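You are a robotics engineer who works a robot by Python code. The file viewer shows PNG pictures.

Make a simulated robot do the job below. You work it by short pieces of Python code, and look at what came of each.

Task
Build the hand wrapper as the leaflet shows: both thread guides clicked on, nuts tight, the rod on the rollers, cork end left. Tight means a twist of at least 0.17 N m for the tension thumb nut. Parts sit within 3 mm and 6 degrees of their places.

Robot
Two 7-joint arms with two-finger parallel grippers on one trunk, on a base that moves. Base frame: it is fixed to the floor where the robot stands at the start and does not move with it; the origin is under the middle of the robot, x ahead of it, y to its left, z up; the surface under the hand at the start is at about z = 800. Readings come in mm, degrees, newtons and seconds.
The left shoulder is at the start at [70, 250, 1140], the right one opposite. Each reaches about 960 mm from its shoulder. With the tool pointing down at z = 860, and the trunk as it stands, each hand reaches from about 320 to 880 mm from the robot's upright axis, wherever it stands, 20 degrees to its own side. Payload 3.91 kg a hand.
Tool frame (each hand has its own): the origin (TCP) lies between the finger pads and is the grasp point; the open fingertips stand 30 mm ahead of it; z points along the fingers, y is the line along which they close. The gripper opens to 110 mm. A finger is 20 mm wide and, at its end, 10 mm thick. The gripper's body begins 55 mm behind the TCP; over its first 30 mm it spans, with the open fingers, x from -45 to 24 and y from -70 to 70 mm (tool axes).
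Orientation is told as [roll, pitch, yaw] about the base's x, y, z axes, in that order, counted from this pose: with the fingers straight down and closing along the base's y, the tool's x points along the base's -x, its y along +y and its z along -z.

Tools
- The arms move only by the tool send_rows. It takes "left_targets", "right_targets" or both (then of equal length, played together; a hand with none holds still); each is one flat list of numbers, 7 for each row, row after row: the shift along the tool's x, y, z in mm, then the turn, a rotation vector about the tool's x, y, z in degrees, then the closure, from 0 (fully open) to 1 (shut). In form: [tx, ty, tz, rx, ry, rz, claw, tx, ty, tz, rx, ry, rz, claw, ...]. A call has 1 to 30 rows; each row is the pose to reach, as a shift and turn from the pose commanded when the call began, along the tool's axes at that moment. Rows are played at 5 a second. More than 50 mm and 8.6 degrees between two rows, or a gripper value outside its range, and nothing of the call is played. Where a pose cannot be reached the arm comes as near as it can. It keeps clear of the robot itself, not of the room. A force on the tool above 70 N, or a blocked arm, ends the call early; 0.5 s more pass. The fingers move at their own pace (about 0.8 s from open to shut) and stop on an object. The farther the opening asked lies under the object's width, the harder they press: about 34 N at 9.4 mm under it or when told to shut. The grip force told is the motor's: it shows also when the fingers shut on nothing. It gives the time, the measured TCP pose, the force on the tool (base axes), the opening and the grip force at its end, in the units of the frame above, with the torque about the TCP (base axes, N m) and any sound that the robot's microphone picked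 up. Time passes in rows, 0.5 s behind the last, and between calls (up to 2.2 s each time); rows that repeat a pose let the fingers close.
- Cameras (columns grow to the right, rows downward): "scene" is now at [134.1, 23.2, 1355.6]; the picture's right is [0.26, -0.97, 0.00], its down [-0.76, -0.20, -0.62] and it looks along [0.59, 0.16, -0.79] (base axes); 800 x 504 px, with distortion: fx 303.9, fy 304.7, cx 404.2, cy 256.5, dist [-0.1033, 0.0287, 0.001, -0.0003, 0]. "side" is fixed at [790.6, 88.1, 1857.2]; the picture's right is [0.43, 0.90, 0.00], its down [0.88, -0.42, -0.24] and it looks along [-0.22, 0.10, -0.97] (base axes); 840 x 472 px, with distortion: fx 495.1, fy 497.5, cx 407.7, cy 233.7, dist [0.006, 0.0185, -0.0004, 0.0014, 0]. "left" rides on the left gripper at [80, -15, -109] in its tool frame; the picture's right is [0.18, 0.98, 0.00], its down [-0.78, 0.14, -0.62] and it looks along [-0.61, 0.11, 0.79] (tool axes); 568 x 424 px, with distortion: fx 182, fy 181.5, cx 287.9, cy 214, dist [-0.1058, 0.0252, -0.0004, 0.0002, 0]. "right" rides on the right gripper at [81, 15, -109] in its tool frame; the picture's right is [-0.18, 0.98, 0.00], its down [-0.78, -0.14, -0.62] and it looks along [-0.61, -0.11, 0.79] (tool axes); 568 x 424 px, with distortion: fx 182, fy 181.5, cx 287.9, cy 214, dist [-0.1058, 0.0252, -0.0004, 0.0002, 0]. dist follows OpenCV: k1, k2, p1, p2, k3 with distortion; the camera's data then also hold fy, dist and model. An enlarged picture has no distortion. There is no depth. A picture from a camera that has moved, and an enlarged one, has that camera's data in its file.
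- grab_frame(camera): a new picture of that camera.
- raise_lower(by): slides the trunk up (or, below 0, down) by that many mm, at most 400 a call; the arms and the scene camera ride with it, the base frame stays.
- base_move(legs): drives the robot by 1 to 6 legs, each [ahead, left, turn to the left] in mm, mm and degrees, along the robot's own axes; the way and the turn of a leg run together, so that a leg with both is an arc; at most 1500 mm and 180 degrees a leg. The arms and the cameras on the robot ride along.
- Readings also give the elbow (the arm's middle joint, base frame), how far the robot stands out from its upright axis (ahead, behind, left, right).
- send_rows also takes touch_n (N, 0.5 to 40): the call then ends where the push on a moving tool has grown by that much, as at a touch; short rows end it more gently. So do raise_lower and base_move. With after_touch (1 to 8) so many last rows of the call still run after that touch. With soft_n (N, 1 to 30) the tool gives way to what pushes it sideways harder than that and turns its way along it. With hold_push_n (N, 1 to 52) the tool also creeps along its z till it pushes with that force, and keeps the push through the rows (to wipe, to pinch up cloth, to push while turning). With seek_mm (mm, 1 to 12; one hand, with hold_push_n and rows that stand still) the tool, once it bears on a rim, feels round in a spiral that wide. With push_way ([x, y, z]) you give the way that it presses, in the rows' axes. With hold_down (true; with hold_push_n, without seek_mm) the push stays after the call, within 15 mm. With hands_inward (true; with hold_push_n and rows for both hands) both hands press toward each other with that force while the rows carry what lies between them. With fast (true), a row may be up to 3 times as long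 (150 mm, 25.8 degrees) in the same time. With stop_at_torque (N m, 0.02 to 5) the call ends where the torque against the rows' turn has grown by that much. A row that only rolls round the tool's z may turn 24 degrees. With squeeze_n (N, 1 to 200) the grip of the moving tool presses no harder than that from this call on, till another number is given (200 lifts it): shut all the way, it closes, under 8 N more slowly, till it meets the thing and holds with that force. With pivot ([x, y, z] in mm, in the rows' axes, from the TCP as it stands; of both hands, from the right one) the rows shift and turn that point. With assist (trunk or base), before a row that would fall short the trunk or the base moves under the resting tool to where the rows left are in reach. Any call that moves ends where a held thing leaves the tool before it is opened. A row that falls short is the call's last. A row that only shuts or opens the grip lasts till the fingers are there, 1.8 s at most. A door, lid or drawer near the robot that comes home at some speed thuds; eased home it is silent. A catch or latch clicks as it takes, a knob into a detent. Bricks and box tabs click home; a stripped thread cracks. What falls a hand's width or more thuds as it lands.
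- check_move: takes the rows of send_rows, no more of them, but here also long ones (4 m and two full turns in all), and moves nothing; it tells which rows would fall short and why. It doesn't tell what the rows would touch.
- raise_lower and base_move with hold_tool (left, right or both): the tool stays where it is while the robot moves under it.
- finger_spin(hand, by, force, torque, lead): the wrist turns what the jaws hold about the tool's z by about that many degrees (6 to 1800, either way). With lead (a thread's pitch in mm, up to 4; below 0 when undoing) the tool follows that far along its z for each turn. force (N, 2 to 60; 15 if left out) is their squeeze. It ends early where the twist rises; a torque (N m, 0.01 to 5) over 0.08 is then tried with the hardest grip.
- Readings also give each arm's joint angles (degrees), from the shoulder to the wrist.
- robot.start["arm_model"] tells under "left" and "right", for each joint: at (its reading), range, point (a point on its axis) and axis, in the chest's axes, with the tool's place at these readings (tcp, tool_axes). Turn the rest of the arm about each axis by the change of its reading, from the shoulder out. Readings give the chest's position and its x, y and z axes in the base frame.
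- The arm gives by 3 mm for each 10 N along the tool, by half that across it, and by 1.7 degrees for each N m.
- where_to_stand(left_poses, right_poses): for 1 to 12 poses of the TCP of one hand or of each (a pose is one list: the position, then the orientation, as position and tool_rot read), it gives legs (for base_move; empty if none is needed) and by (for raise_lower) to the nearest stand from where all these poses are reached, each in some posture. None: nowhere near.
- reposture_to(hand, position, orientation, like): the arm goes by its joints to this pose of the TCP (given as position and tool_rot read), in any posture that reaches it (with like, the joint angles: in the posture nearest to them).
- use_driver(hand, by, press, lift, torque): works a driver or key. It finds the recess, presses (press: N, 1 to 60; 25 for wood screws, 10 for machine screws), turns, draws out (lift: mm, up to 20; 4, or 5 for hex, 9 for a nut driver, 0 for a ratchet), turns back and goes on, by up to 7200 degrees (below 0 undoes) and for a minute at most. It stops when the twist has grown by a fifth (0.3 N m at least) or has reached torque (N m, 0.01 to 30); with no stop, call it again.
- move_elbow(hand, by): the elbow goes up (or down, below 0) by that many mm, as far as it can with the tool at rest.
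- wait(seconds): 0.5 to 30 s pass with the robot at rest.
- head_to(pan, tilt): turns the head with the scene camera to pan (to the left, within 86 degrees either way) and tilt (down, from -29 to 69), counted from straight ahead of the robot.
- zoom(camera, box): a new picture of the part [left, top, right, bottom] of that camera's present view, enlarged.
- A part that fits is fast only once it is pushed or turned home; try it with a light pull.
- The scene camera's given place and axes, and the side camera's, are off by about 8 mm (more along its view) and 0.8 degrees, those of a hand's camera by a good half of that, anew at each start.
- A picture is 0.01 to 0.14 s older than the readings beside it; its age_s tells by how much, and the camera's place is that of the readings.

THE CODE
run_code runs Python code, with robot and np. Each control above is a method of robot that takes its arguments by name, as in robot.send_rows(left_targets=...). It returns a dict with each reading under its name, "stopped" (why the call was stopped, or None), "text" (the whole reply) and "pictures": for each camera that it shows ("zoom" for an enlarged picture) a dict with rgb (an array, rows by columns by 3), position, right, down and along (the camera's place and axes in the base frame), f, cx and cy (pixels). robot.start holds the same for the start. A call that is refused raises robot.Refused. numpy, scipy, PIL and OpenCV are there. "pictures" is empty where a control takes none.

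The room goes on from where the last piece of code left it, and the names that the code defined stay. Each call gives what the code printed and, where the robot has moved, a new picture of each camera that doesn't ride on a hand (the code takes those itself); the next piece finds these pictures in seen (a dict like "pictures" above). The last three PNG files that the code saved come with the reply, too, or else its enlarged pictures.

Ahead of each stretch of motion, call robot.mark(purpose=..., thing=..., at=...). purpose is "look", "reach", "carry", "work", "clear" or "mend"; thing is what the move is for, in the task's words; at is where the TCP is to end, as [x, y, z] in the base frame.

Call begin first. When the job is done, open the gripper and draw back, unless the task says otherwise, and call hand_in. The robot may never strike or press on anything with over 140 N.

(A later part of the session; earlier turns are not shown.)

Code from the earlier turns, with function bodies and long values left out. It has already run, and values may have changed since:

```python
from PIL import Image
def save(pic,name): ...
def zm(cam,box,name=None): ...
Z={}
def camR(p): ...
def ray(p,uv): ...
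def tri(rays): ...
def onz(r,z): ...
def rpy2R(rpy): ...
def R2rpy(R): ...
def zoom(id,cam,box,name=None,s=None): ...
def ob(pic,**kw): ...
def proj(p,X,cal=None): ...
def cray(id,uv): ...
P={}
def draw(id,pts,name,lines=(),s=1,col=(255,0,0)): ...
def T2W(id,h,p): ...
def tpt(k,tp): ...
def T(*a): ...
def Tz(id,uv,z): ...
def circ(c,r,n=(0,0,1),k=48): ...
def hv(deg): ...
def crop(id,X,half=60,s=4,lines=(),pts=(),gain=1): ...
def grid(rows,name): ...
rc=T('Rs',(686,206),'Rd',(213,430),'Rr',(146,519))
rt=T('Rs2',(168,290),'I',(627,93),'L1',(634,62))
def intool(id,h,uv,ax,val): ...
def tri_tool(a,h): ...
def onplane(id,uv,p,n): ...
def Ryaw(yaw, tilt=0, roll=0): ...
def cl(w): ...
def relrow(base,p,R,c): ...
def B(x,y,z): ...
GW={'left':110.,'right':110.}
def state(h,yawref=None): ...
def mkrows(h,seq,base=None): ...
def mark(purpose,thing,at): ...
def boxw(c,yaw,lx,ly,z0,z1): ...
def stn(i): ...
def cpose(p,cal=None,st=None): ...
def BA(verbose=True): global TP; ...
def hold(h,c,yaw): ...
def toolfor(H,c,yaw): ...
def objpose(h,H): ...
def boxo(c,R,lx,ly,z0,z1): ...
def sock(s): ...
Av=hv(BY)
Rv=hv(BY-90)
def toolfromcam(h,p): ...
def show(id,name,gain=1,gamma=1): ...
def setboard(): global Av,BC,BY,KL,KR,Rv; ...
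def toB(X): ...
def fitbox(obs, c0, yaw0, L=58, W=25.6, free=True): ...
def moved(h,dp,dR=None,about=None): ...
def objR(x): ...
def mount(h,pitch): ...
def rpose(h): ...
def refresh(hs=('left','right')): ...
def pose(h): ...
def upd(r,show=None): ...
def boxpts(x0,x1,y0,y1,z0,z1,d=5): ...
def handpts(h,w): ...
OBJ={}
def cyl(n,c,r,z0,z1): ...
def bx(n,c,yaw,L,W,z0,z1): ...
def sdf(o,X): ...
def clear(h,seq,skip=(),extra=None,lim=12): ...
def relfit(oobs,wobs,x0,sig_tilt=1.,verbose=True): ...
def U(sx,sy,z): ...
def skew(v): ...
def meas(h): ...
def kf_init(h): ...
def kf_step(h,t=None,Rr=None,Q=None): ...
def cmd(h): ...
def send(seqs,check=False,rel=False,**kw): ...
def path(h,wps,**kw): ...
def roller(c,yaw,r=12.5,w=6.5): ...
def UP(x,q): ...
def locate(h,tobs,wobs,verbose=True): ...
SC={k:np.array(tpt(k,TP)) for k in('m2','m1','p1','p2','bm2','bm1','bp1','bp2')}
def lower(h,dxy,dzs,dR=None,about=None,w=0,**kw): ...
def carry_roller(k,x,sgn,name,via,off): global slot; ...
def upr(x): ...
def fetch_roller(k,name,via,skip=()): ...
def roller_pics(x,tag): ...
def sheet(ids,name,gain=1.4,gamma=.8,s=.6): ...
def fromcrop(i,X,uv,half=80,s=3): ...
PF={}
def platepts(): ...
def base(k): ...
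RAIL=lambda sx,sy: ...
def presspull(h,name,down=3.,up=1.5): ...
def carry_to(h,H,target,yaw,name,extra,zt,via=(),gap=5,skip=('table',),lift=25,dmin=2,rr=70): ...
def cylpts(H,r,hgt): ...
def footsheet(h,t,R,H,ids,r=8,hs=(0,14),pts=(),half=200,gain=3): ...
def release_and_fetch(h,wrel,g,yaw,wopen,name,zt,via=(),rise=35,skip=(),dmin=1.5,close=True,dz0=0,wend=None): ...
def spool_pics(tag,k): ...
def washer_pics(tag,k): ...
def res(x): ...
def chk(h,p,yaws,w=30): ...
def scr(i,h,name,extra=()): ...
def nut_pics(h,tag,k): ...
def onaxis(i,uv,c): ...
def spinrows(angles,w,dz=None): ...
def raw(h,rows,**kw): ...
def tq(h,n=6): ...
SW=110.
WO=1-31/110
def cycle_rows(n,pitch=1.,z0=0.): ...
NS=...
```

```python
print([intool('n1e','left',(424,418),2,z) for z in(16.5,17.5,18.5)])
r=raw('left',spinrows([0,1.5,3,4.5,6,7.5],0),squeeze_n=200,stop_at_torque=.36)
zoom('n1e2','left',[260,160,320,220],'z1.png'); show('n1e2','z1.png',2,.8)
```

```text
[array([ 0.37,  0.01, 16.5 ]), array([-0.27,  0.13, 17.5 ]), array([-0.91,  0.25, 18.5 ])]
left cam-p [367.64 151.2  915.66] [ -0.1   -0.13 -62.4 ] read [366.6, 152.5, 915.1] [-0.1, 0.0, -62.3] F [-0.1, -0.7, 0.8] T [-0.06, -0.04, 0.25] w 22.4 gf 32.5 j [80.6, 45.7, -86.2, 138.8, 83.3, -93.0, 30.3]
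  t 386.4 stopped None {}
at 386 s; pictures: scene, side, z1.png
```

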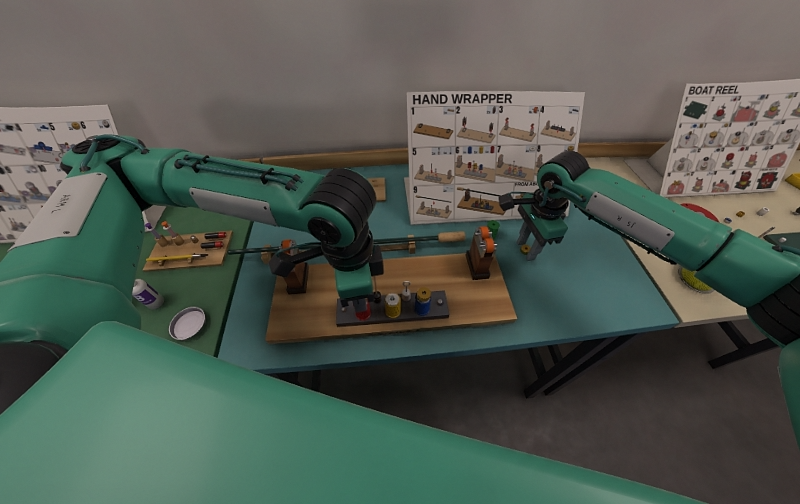

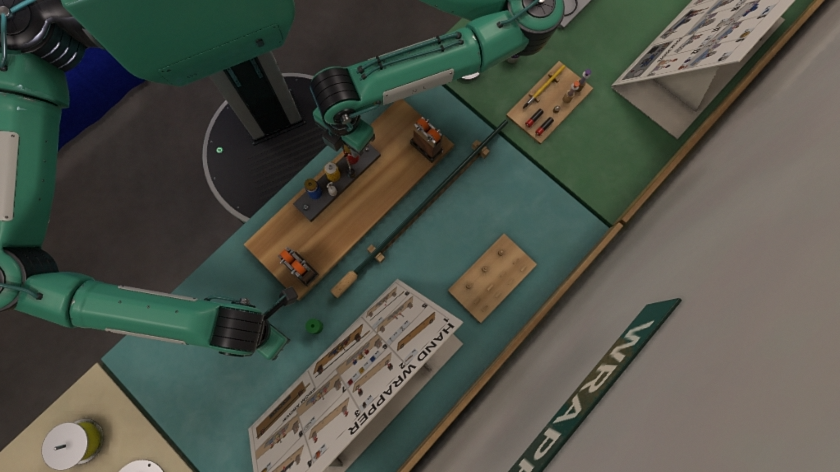

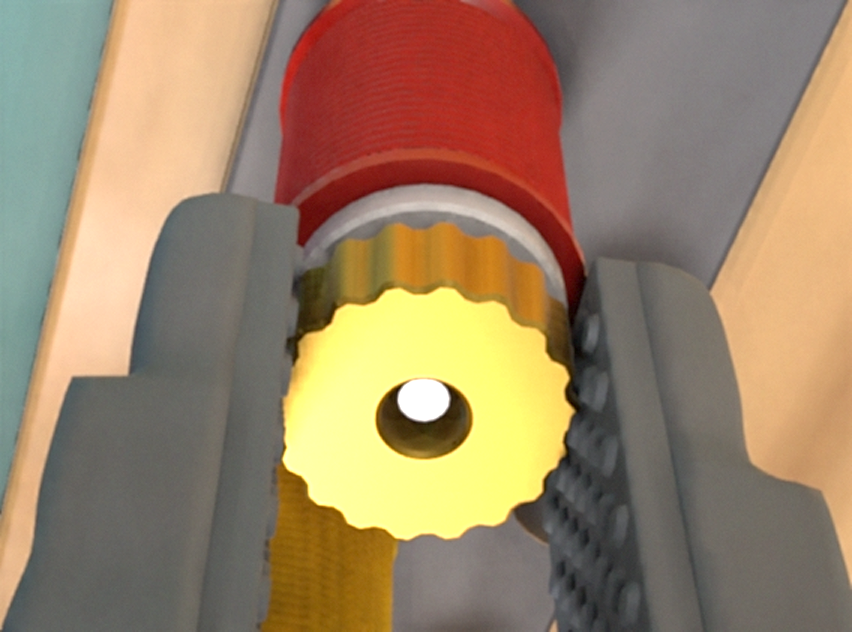

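```python
kf_init('left'); GW['left']=0
OBJ['redN']=['c',PF['sL'][:2].copy(),12,884,897.6]
zoom('rcS','scene',[430,224,474,252]); zoom('rcD','side',[325,265,367,300]); zoom('rtS','scene',[220,238,260,264]); zoom('rtD','side',[486,114,520,142])
for i,X,n in(('rcS',rc[0],'z1.png'),('rcD',rc[0],'z2.png'),('rtD',rt[0],'z3.png')): draw(i,[X],n); print(i,proj(Z[i],X))
p0,R0_=cmd('left')
for gx in(-110,-135,-160):
    g=B(gx,131,848)
    seq=[(np.array([p0[0],p0[1],1010.]),R0_,31),(B(-240,120,1000),Ryaw(20),31),(B(-240,120,1000),Ryaw(100),31),(B(gx,131,980),Ryaw(110.7),31),(g,Ryaw(110.7),31)]
    send({'left':seq},check=True)
```

```text
rcS [568.87 236.55]
rcD [255.87 403.42]
rtD [463.92 136.28]
5 rows: every row is in reach
5 rows: every row is in reach
5 rows: every row is in reach
at 386 s; pictures: scene, side, z1.png, z2.png, z3.png
```

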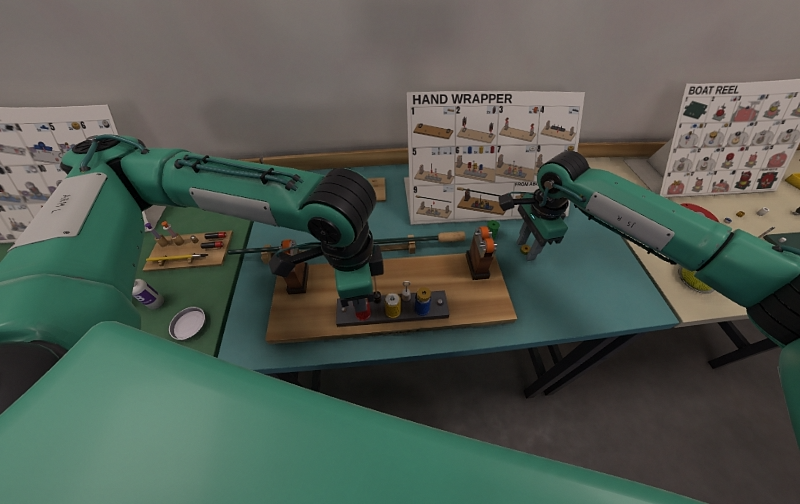

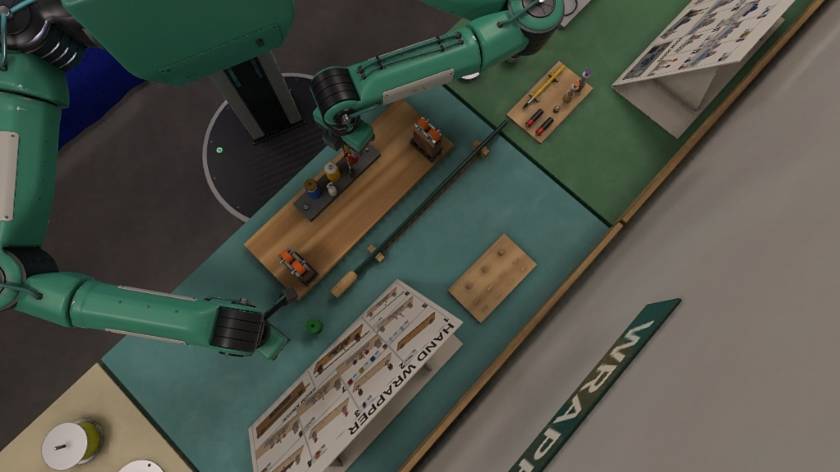

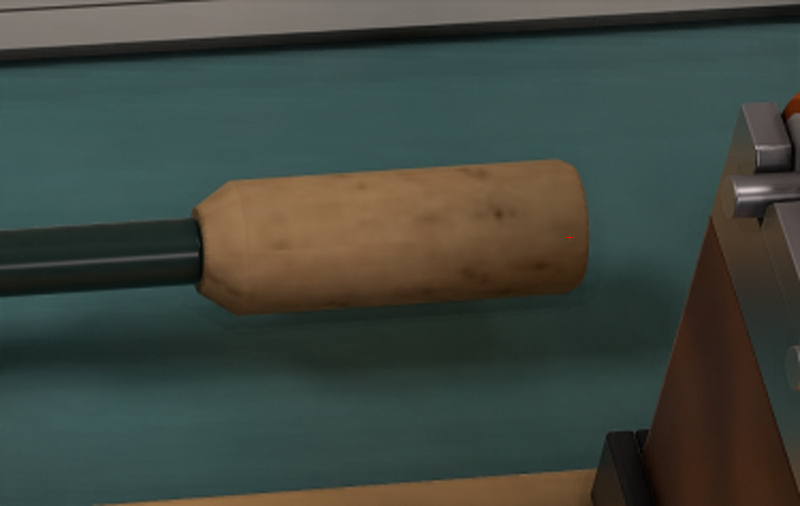

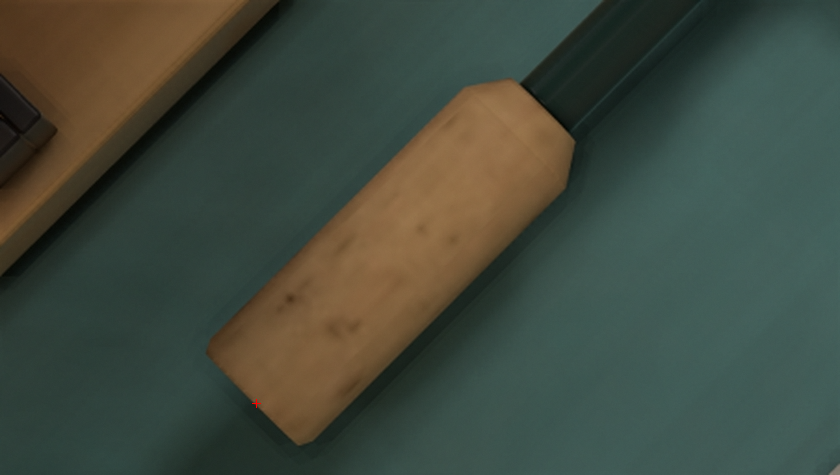

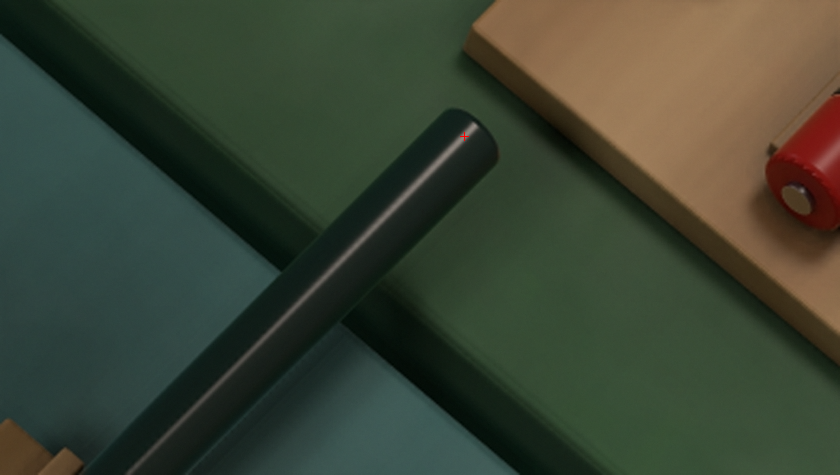

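```python
zoom('n2a','right',[235,150,335,230]); draw('n2a',[P['nut2']],'z2.png',[circ(P['nut2'],12)])
zoom('n2as','scene',[500,200,590,262]); scr('n2as','right','z1.png',[P['nut2']])
show('rtS','z3.png',1.5,.9)
```

```text
n2as {'m2': [355, 332], 'm1': [315, 273], 'p1': [224, 139], 'p2': [190, 88], 'bm2': [519, 303], 'bm1': [476, 245], 'bp1': [379, 114], 'bp2': [342, 63]}
at 386 s; pictures: z2.png, z1.png, z3.png
```

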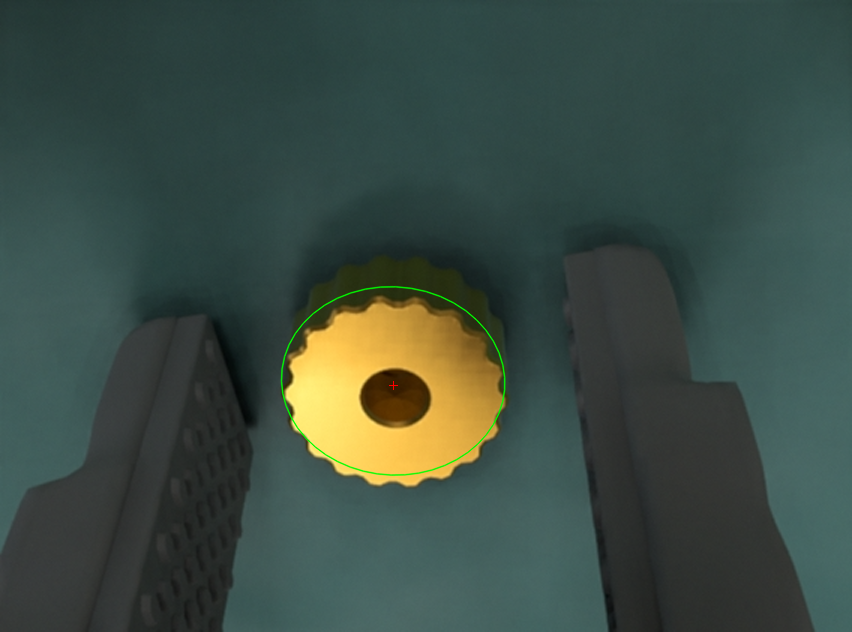

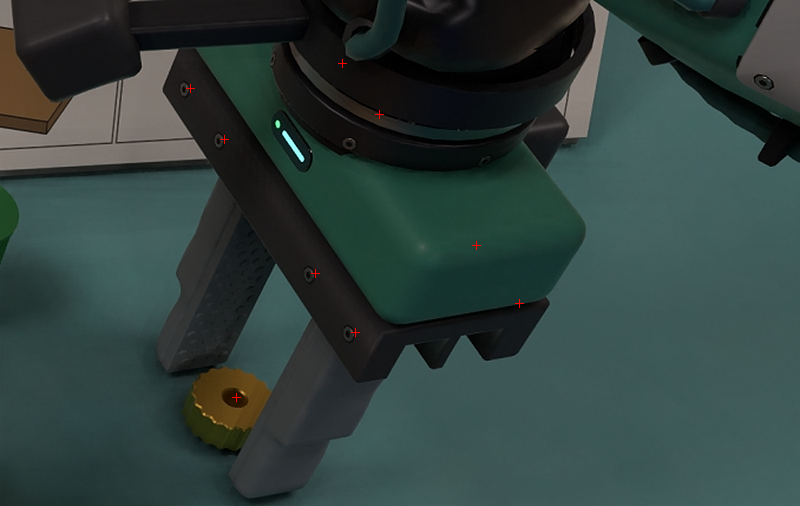

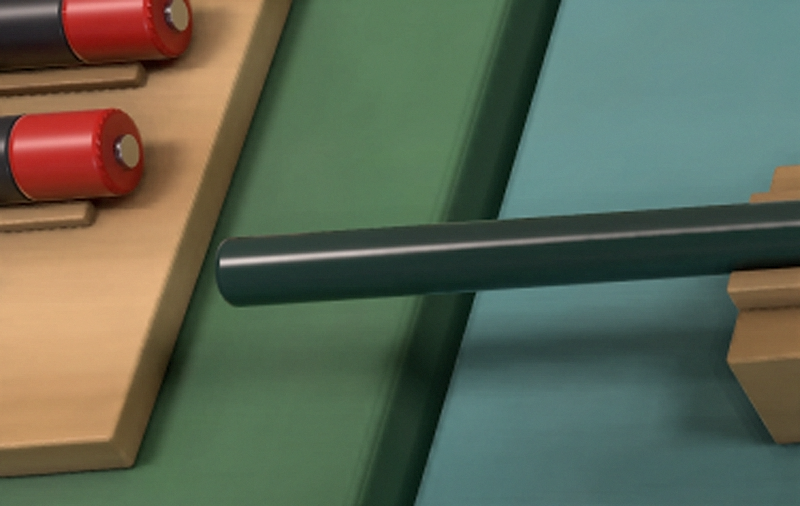

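```python
tR,RR_=locate('right',[('n2as',SC['m2'],(349,333)),('n2as',SC['m1'],(309,274)),('n2as',SC['p1'],(219,140)),('n2as',SC['p2'],(184,89))],[('n2as',P['nut2'],(235,397)),('n2a',P['nut2'],(395,397))])
e=(P['nut2']-tR)@RR_; print('nut2 in tool',e)
h='left'; p0,R=cmd(h); GW[h]=31
sL=[(p0,R,31)]+path(h,[dict(p=p0+[0,0,70],R=R,w=31,v=24),dict(p=[p0[0],p0[1],1012],r=25),dict(p=B(-245,125,1000),R=Ryaw(60),w=36)],start=(p0,R))
dl=clear('left',sL,skip=('redP','redN'),lim=25)
pr,Rr=cmd('right'); pr2=pr+Rr@np.array([e[0],e[1],0])
sR=[(pr,Rr,38)]*(len(sL)-5)+[(pr2,Rr,38)]*2+[(pr2,Rr,0)]*3
r=send({'left':sL,'right':sR},check=True)
if dl>3 and 'every row' in r['text'] and np.abs(e[:2]).max()<2.5:
    mark('clear','brass thumb nut',sL[-1][0]); send({'left':sL,'right':sR},squeeze_n=200)
    zoom('n2b','right',[255,175,315,220],'z1.png'); show('n2b','z1.png',1.5,.8)
    t,R=pose('right'); print(proj(Z['n2b'],t+R@np.array([0,0,e[2]])))
    zoom('chk','scene',[345,275,440,335]); zoom('pd','side',[295,135,385,215]); draw('chk',platepts(),'z2.png'); draw('pd',platepts(),'z3.png')
    for i in('chk','pd'): print(i,{k:np.round(proj(Z[i],PF[k]),1).tolist() for k in PF})
```

```text
true tool [325.    92.94 834.33] delta [-0.59  1.23 -0.24  0.    0.02  0.  ] sd [0.2  0.33 0.52] res [-0.  0.  0.  0. -0.  0.  0. -0.  0.  0. -0. -0.]
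nut2 in tool [ 0.84 -0.39 20.53]
23 rows; near: {'st0': (11.8, 0), 'gbs': (18.3, 0), 'gbr': (13.4, 0)}
23 rows: every row is in reach
left cam-p [467.19 392.33 999.97] [-0.01  0.02 59.9 ] read [465.9, 391.9, 999.6] [0.0, 0.0, 59.9] F [-0.3, -0.4, 0.0] T [-0.04, 0.01, 0.01] w 35.7 gf 0.0 j [88.9, 76.0, -79.5, 120.1, 94.3, -98.1, 104.3]
right cam-p [ 638.7  -152.    833.89] [ -0.2    0.12 -62.  ] read [639.0, -151.5, 834.0] [-0.2, 0.2, -62.0] F [-1.2, 0.7, 0.2] T [0.01, 0.02, -0.01] w 22.8 gf 34.4 j [76.0, 32.0, -85.5, 87.4, -101.6, 86.5, -62.7]
  t 392.1 stopped None {}
  kf left innov [ 0.46  0.02 -0.22] [ 0.06 -0.02 -0.12] cmd [466.53 392.11 999.89] [ 0.01 -0.01 59.93]
  kf right innov [ 2.38 -0.49  1.7 ] [ 0.04  0.12 -0.03] cmd [ 637.57 -151.54  832.85] [ -0.09   0.02 -61.94]
[377.77 361.11]
chk {'sL': [127.7, 196.4], 'sM': [397.7, 175.0], 'sR': [664.2, 153.8], 'gL': [270.9, 181.7], 'gR': [515.2, 161.7], 'pinL': [-9.8, 284.7], 'pinR': [800.5, 216.7], 'c_fl': [-62.1, 201.9], 'c_fr': [834.1, 126.2], 'c_nl': [-69.7, 416.6], 'c_nr': [881.9, 330.0], 'ringB': [238.8, -72.4], 'ringW': [518.4, 71.6]}
pd {'sL': [476.3, 74.1], 'sM': [360.6, 182.4], 'sR': [242.6, 292.7], 'gL': [486.7, 222.8], 'gR': [375.3, 329.3], 'pinL': [580.2, 80.3], 'pinR': [215.9, 426.5], 'c_fl': [659.5, 109.9], 'c_fr': [244.2, 507.9], 'c_nl': [554.6, 15.7], 'c_nr': [139.2, 410.7], 'ringB': [455.2, 118.4], 'ringW': [359.2, 295.5]}
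at 392 s; pictures: scene, side, z1.png, z2.png, z3.png
```

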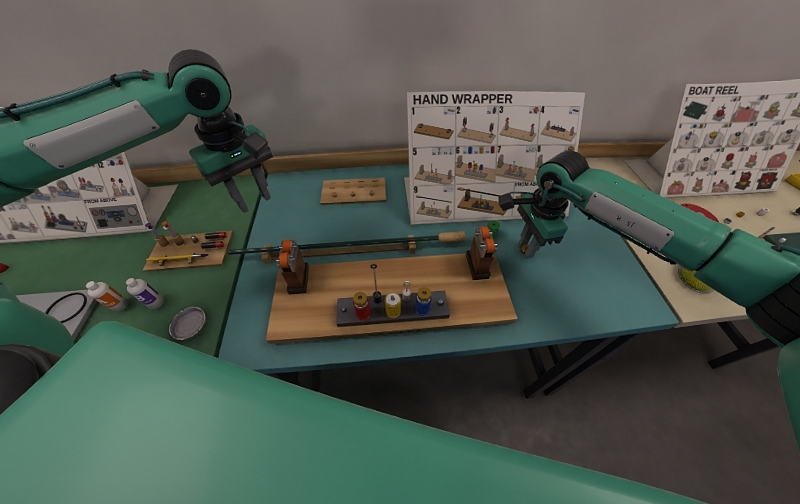

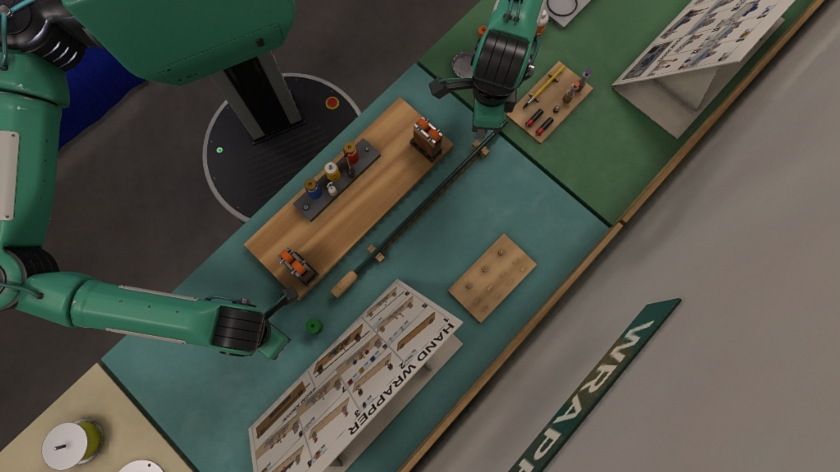

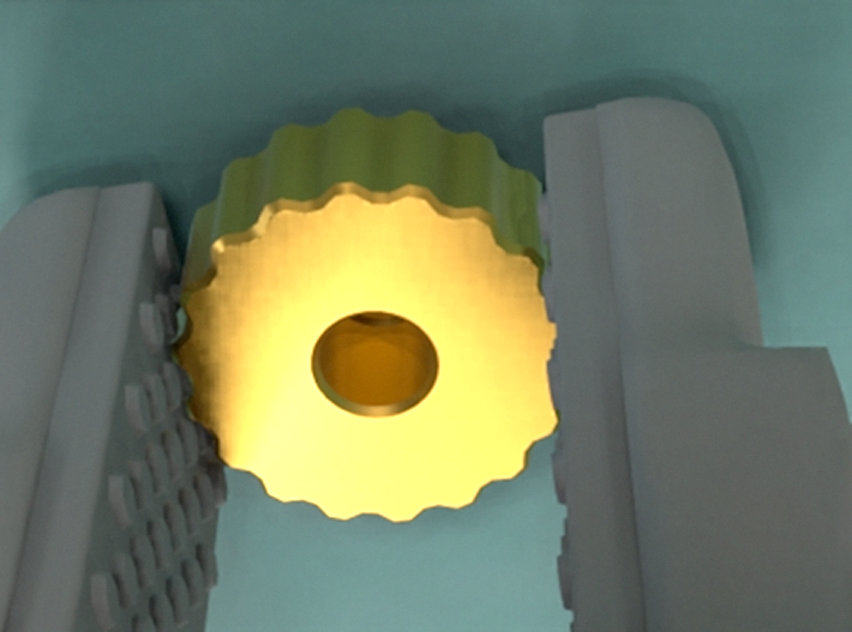

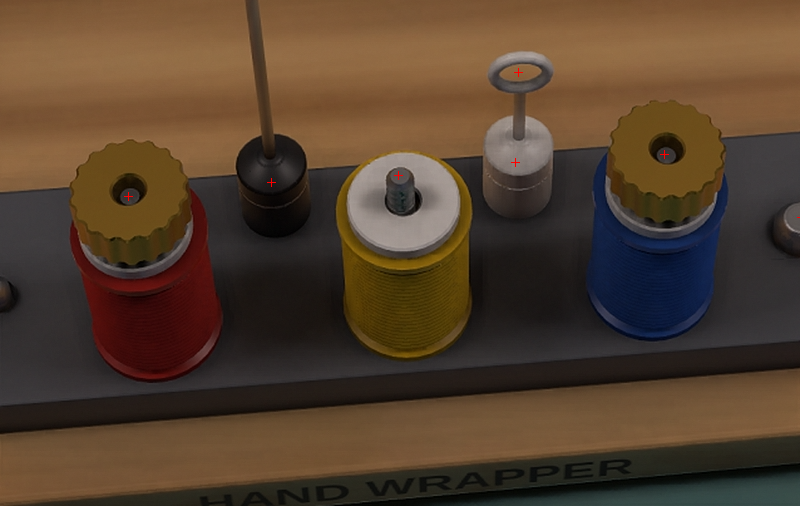

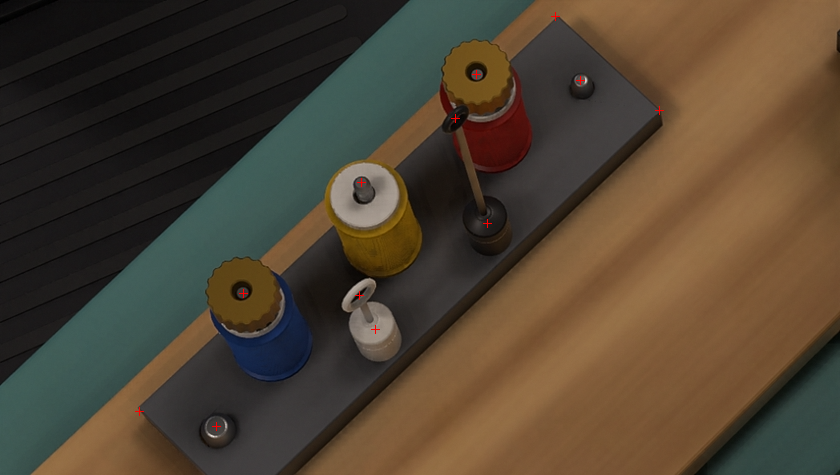

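```python
HN=np.array([-.15,0,33.7]); del OBJ['nut2']
ok=carry_to('right',HN,PF['sM'],-64,'brass thumb nut',cylpts(HN,12,13),990,gap=3,skip=('table',),lift=30,rr=55)
if ok: nut_pics('right','n2c','sM')
```

```text
17 rows; near: {'U2': (23.1, 0), 'st1': (4.8, 16), 'gbs': (19.9, 14), 'gbr': (16.2, 14), 'gwr': (18.9, 16), 'yellowP': (13.1, 16)}
17 rows: every row is in reach
right cam-p [387.81 101.57 933.59] [  0.15   0.05 -64.01] read [389.0, 100.2, 932.6] [0.1, 0.0, -64.0] F [0.7, 0.2, -0.2] T [-0.02, -0.01, 0.02] w 22.8 gf 34.1 j [83.2, 4.4, -85.9, 111.0, -95.4, 95.6, -9.8]
  t 395.8 stopped None {}
  kf right innov [1.   0.46 2.  ] [ 0.11 -0.08 -0.04] cmd [387.75 100.57 932.01] [  0.     0.09 -64.05]
part at [ -0.76 -50.9  899.89] target [  0.2  -51.88 894.46]
n2cs {'m2': [300, 259], 'm1': [286, 171], 'p1': [254, -24], 'p2': [242, -97], 'bm2': [538, 222], 'bm1': [517, 136], 'bp1': [470, -55], 'bp2': [453, -126]}
n2cd {'m2': [292, -7], 'm1': [351, 38], 'p1': [496, 148], 'p2': [556, 194], 'bm2': [175, 119], 'bm1': [234, 165], 'bp1': [380, 278], 'bp2': [440, 324]}
n2c {'sL': [379, 105], 'sM': [412, 369], 'sR': [434, 544], 'gL': [509, 176], 'gR': [515, 368], 'pinR': [471, 517], 'c_fr': [544, 526], 'c_nr': [404, 538], 'ringB': [567, 375], 'ringW': [529, 443]}
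n2cs {'sL': [165, 334], 'sM': [398, 316], 'sR': [628, 297], 'gL': [288, 321], 'gR': [499, 304], 'pinL': [46, 410], 'pinR': [745, 352], 'c_fl': [1, 339], 'c_fr': [774, 274], 'c_nr': [815, 449], 'ringB': [261, 102], 'ringW': [502, 226]}
n2cd {'sL': [559, 174], 'sM': [421, 303], 'sR': [280, 435], 'gL': [571, 351], 'gR': [438, 478], 'pinL': [683, 181], 'pinR': [248, 594], 'c_fl': [777, 216], 'c_nl': [652, 104], 'c_nr': [156, 576], 'ringB': [533, 226], 'ringW': [419, 438]}
at 396 s; pictures: scene, side, z1.png, z2.png, z3.png
```

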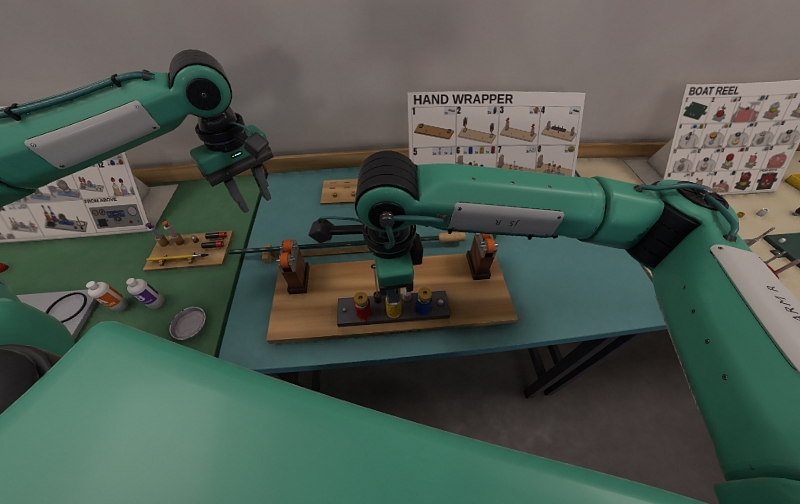

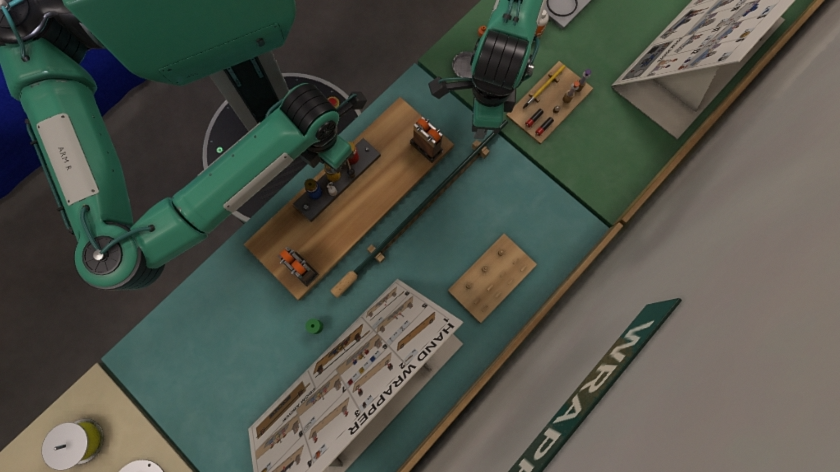

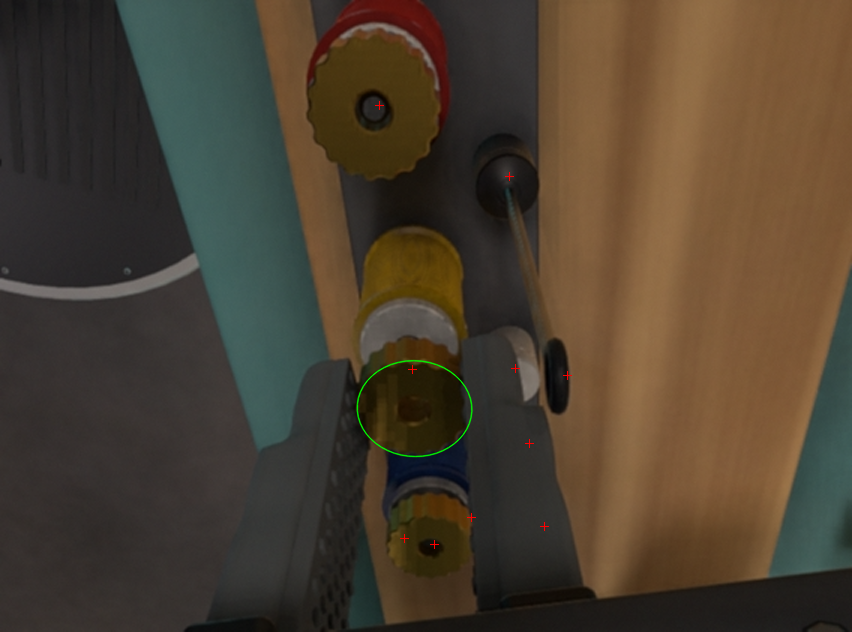

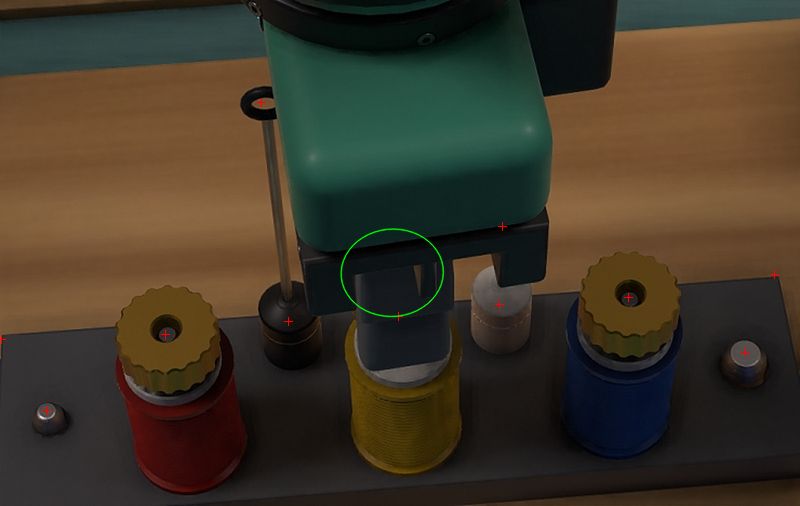

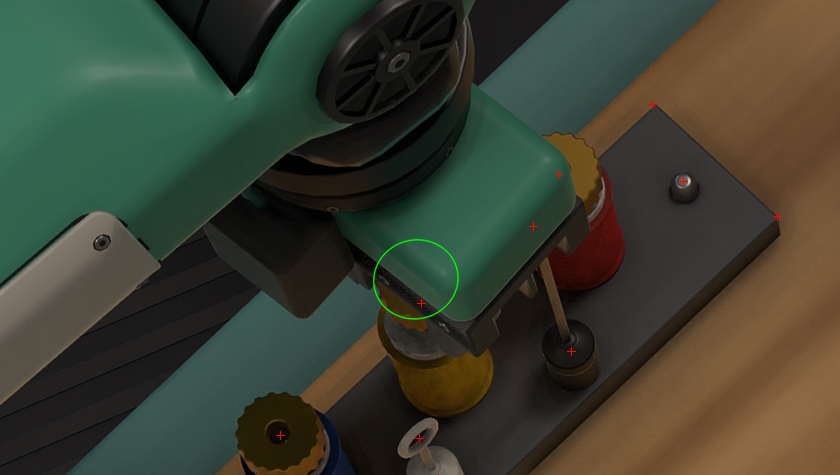

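```python
wob=[('n2c',PF['sL'],(372,108)),('n2c',PF['sL']+[0,0,3],(373,110)),('n2c',PF['sR']+[0,0,3],(431,547)),('n2c',PF['ringB'],(557,375))]
sob=[('n2cs',PF['sL'],(167,335)),('n2cs',PF['sR'],(630,299)),('n2cs',PF['pinL'],(46,411)),('n2cs',PF['pinR'],(745,352))]
dob=[('n2cd',PF['pinL'],(683,182)),('n2cd',PF['c_fl'],(779,218)),('n2cd',PF['ringW'],(418,438))]
tob=[('n2cd',SC['bp1'],(384,279)),('n2cd',SC['bp2'],(444,326))]
t,R=locate('right',tob,wob+sob+dob)
print('nut',toB(t+R@HN),'stud',toB(PF['sM']),R2rpy(R))
rp=[t+R@np.array(RAIL(a,b)) for a in(1,-1) for b in(1,-1)]
zoom('n2e','scene',[378,272,412,304]); draw('n2e',rp+[t+R@np.array([x,-11.4-10,30]) for x in(-10,10)],'z1.png'); print([proj(Z['n2e'],x) for x in rp])
im=np.asarray(Image.open('z1.png')).astype(float); Image.fromarray((255*(im*2/255).clip(0,1)**.8).astype(np.uint8)).save('z1.png')
zoom('n2f','right',[255,160,315,220],'z2.png'); show('n2f','z2.png',2,.8)
```

```text
true tool [ -1.32 -49.84 934.9 ] delta [ 0.93  0.82  1.31 -0.1   0.02 -0.02] sd [0.15 0.18 0.41] res [-0. -0.  0. -0.  1. -1. -1.  0. -0.  2.  0. -1. -1. -0. -1. -1.  1. -0.  1.  0. -0. -0. -1. -1.  1.  1.]
nut [ -1.15 -49.77 901.2 ] stud [  0.2  -51.88 894.46] [  0.09  -0.03 -64.03]
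[array([  46.24, -474.9 ]), array([183.26, 367.77]), array([ 455.07, -530.49]), array([654.64, 292.17])]
at 396 s; pictures: z1.png, z2.png
```

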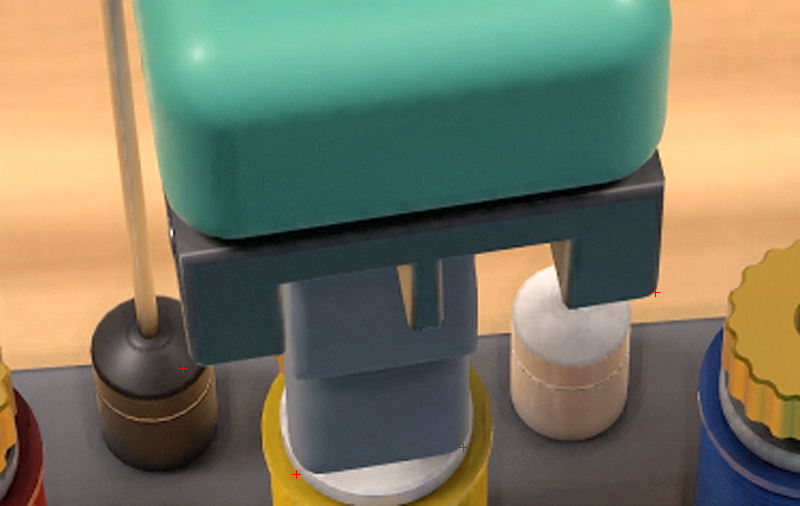

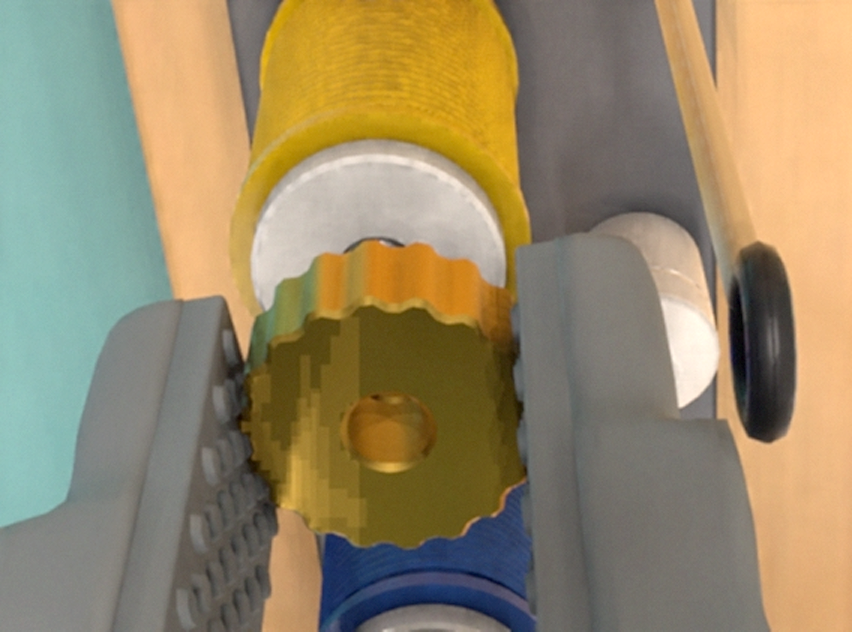

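```python
tob2=tob+[('n2e',RAIL(1,-1),(191,366)),('n2e',RAIL(-1,-1),(660,295))]
t,R=locate('right',tob2,wob+sob+dob)
e=toB(PF['sM'])-toB(t+R@HN); print(e)
if np.abs(e[:2]).max()<3:
    g=-e[2]
    mark('carry','brass thumb nut',PF['sM']+[0,0,28])
    lower('right',e[0]*Rv+e[1]*Av,[2,g-2.5,g-1.5,g-.5,g+1,g+2.5,g+4,g+5.5,g+7],touch_n=4.5)
    zoom('n2g','right',[255,160,315,220],'z1.png'); show('n2g','z1.png',2,.8)
    zoom('n2h','scene',[378,272,412,312],'z2.png'); show('n2h','z2.png',2,.8)
```

```text
true tool [ -1.21 -49.79 934.85] delta [ 1.01  0.74  1.26 -0.02  0.09  0.  ] sd [0.13 0.14 0.31] res [-0.  0.  0.  0. -1.  1.  0. -1.  1. -1. -1.  0. -0.  2.  0. -1. -0. -0. -1. -1.  1. -0.  1.  0.  0. -0. -1. -1.  1.  0.]
[ 1.3  -2.14 -6.69]
right cam-p [385.06  99.25 920.53] [  0.03  -0.02 -64.02] read [387.5, 99.6, 919.6] [0.1, 0.1, -64.1] F [0.6, -0.5, 3.7] T [-0.01, 0.02, -0.07] w 22.8 gf 34.1 j [82.2, 4.7, -87.1, 111.6, -96.8, 94.8, -9.6]
  t 397.8 stopped None {}
  kf right innov [0.02 0.91 0.62] [-0.   -0.11  0.11] cmd [386.17  98.79 918.47] [  0.01   0.09 -64.05]
  went down 13.1
at 398 s; pictures: scene, side, z1.png, z2.png
```

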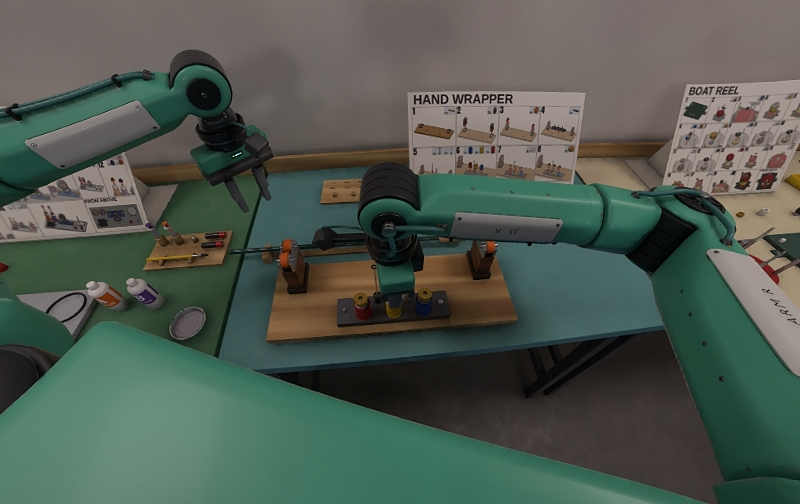

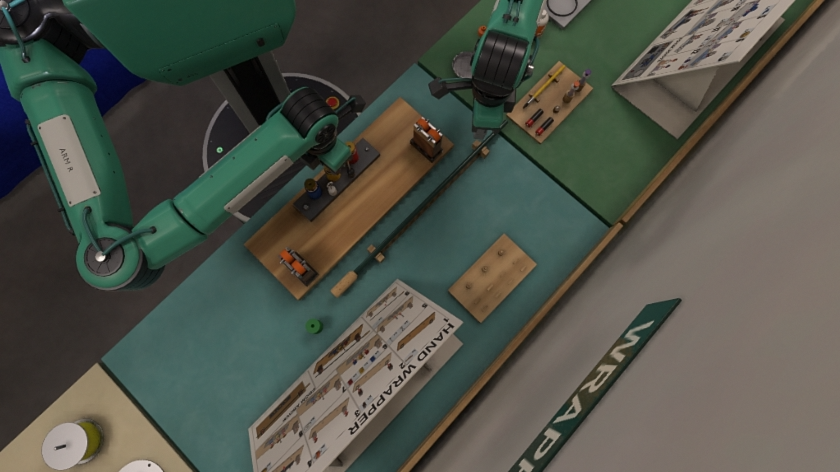

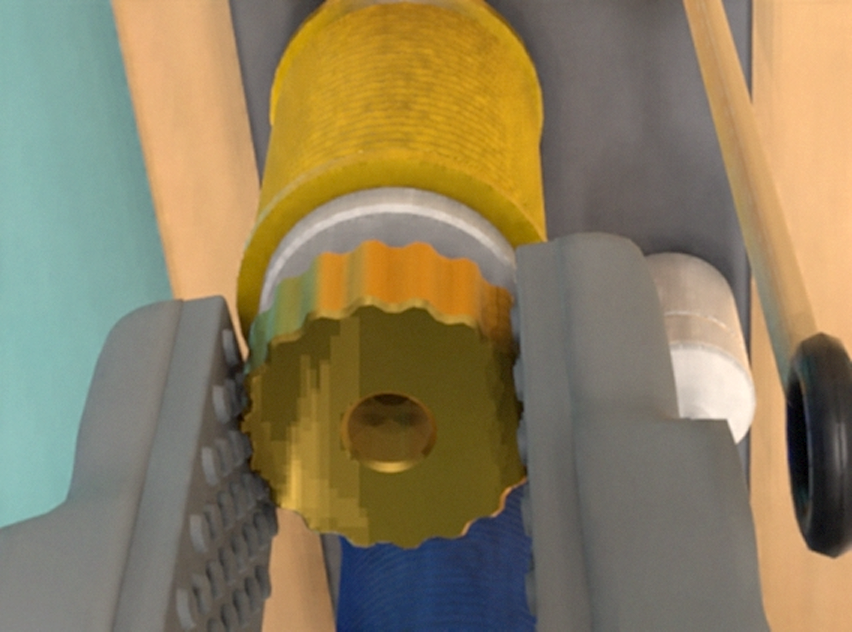

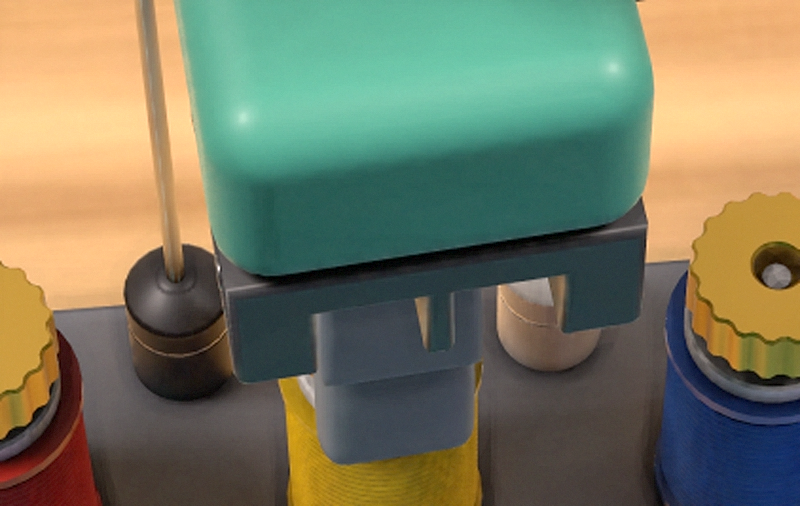

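```python
mark('work','brass thumb nut',pose('right')[0]-[0,0,4])
NS=0
r=raw('right',cycle_rows(2,.9),squeeze_n=14,stop_at_torque=.13)
if not r['stopped']: NS=2
zoom('n2g','right',[255,160,315,220],'z1.png'); show('n2g','z1.png',2,.8)
zoom('n2h','scene',[378,272,412,312],'z2.png'); show('n2h','z2.png',2,.8)
```

```text
right cam-p [385.56  99.43 920.06] [  0.07   0.02 -63.82] read [387.4, 97.9, 917.7] [0.0, 0.0, -64.0] F [0.4, -1.5, -0.2] T [-0.02, -0.07, 0.02] w 22.9 gf 12.2 j [85.2, 4.8, -89.5, 111.4, -94.7, 91.7, -9.6]
  t 405.5 stopped None {}
at 406 s; pictures: scene, side, z1.png, z2.png
```

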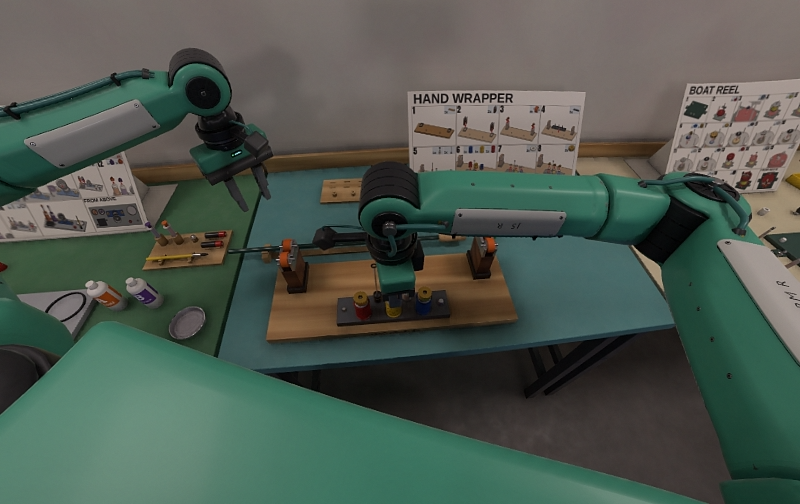

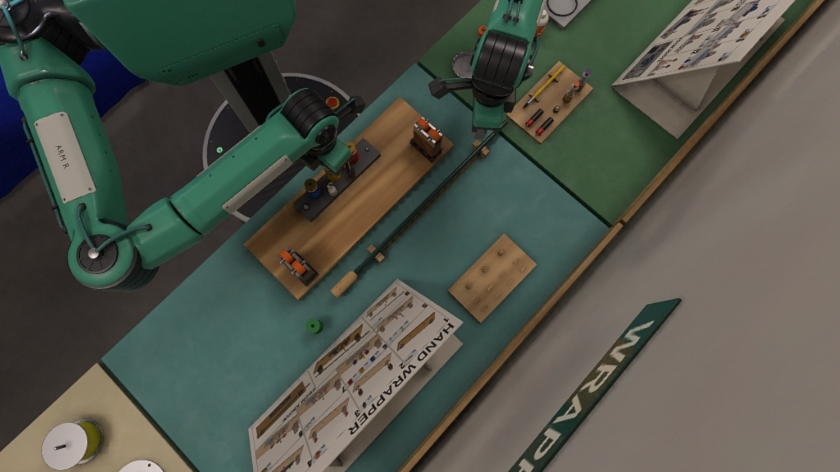

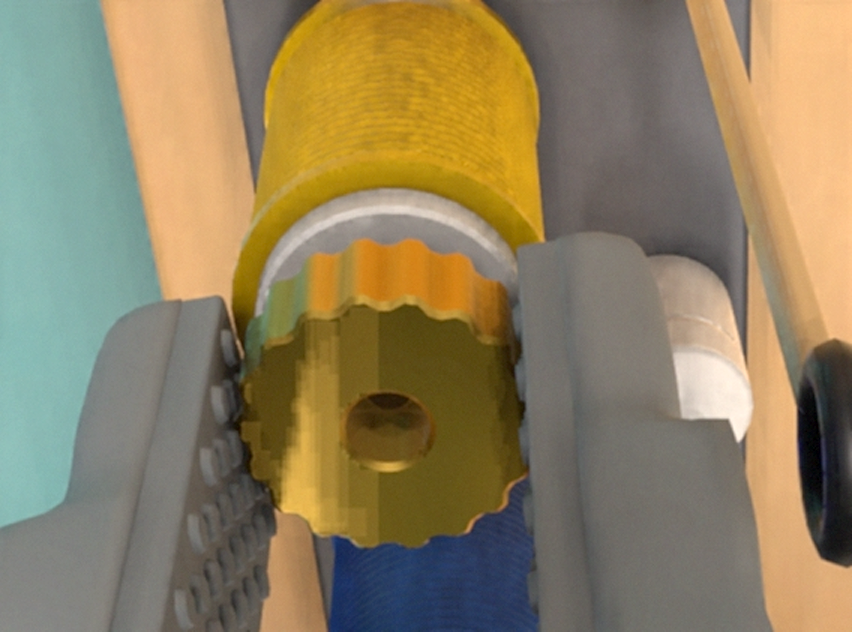

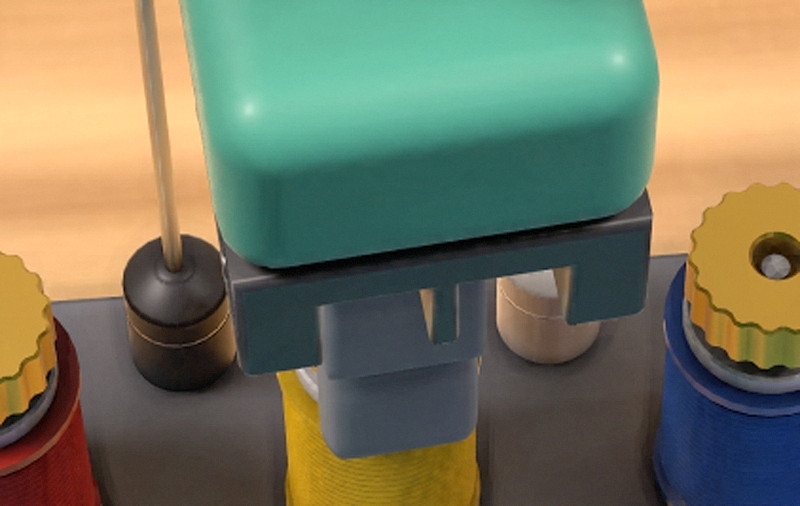

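```python
for c in range(7):
    r=raw('right',cycle_rows(2,1.0),squeeze_n=14,stop_at_torque=.13)
    if r['stopped']: break
    NS+=2
    if np.linalg.norm(r['right_ft_force'])>7: print('force'); break
print(NS)
zoom('n2g','right',[255,160,315,220],'z1.png'); show('n2g','z1.png',2,.8)
zoom('n2h','scene',[378,272,412,312],'z2.png'); show('n2h','z2.png',2,.8)
```

```text
right cam-p [384.34  98.46 918.66] [ -0.07   0.19 -63.91] read [386.6, 98.4, 916.7] [-0.1, 0.3, -63.9] F [-0.5, 0.9, -0.6] T [0.02, -0.04, 0.0] w 22.9 gf 12.1 j [84.8, 5.0, -90.1, 111.4, -95.2, 91.1, -9.7]
  t 412.8 stopped None {}
right cam-p [386.32 100.92 917.56] [ -0.01  -0.11 -63.9 ] read [386.6, 98.8, 916.4] [-0.1, -0.1, -64.0] F [0.3, -0.8, 1.1] T [0.0, -0.08, 0.03] w 23.0 gf 11.2 j [84.9, 4.7, -90.3, 111.2, -95.1, 91.2, -9.6]
  t 420.1 stopped None {}
right cam-p [385.81  99.32 917.53] [ -0.02   0.12 -64.12] read [386.9, 98.5, 917.1] [-0.1, 0.1, -64.1] F [0.8, 1.5, 0.5] T [-0.01, -0.02, 0.01] w 23.0 gf 12.1 j [84.7, 5.0, -90.1, 111.4, -95.2, 91.1, -9.6]
  t 427.4 stopped None {}
right cam-p [385.62  98.12 916.12] [ -0.29   0.11 -64.  ] read [387.2, 98.6, 916.8] [-0.4, 0.1, -64.0] F [0.3, -1.4, -0.8] T [0.02, -0.01, -0.02] w 23.1 gf 12.1 j [85.1, 4.8, -90.4, 111.1, -94.8, 90.9, -9.7]
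  t 434.9 stopped None {}
right cam-p [385.3   98.9  914.72] [ -0.02  -0.08 -64.03] read [387.1, 98.7, 916.3] [0.0, 0.0, -64.0] F [0.7, -1.4, -0.2] T [0.0, -0.03, 0.04] w 23.4 gf 12.0 j [85.1, 4.8, -90.4, 111.2, -95.0, 91.0, -9.6]
  t 442.4 stopped None {}
right cam-p [385.53  98.96 915.28] [  -0.06    0.09 -118.65] read [386.9, 98.5, 914.0] [0.0, 0.1, -118.6] F [0.0, -1.3, -0.1] T [-0.06, -0.01, -0.07] w 22.7 gf 13.3 j [83.7, 5.0, -89.4, 111.5, -96.1, 92.3, 45.0]
  t 447.7 stopped stopped in row 18 (right hand): the torque grew by the amount asked; the commanded pose is now the measured one {}
12
at 448 s; pictures: scene, side, z1.png, z2.png
```

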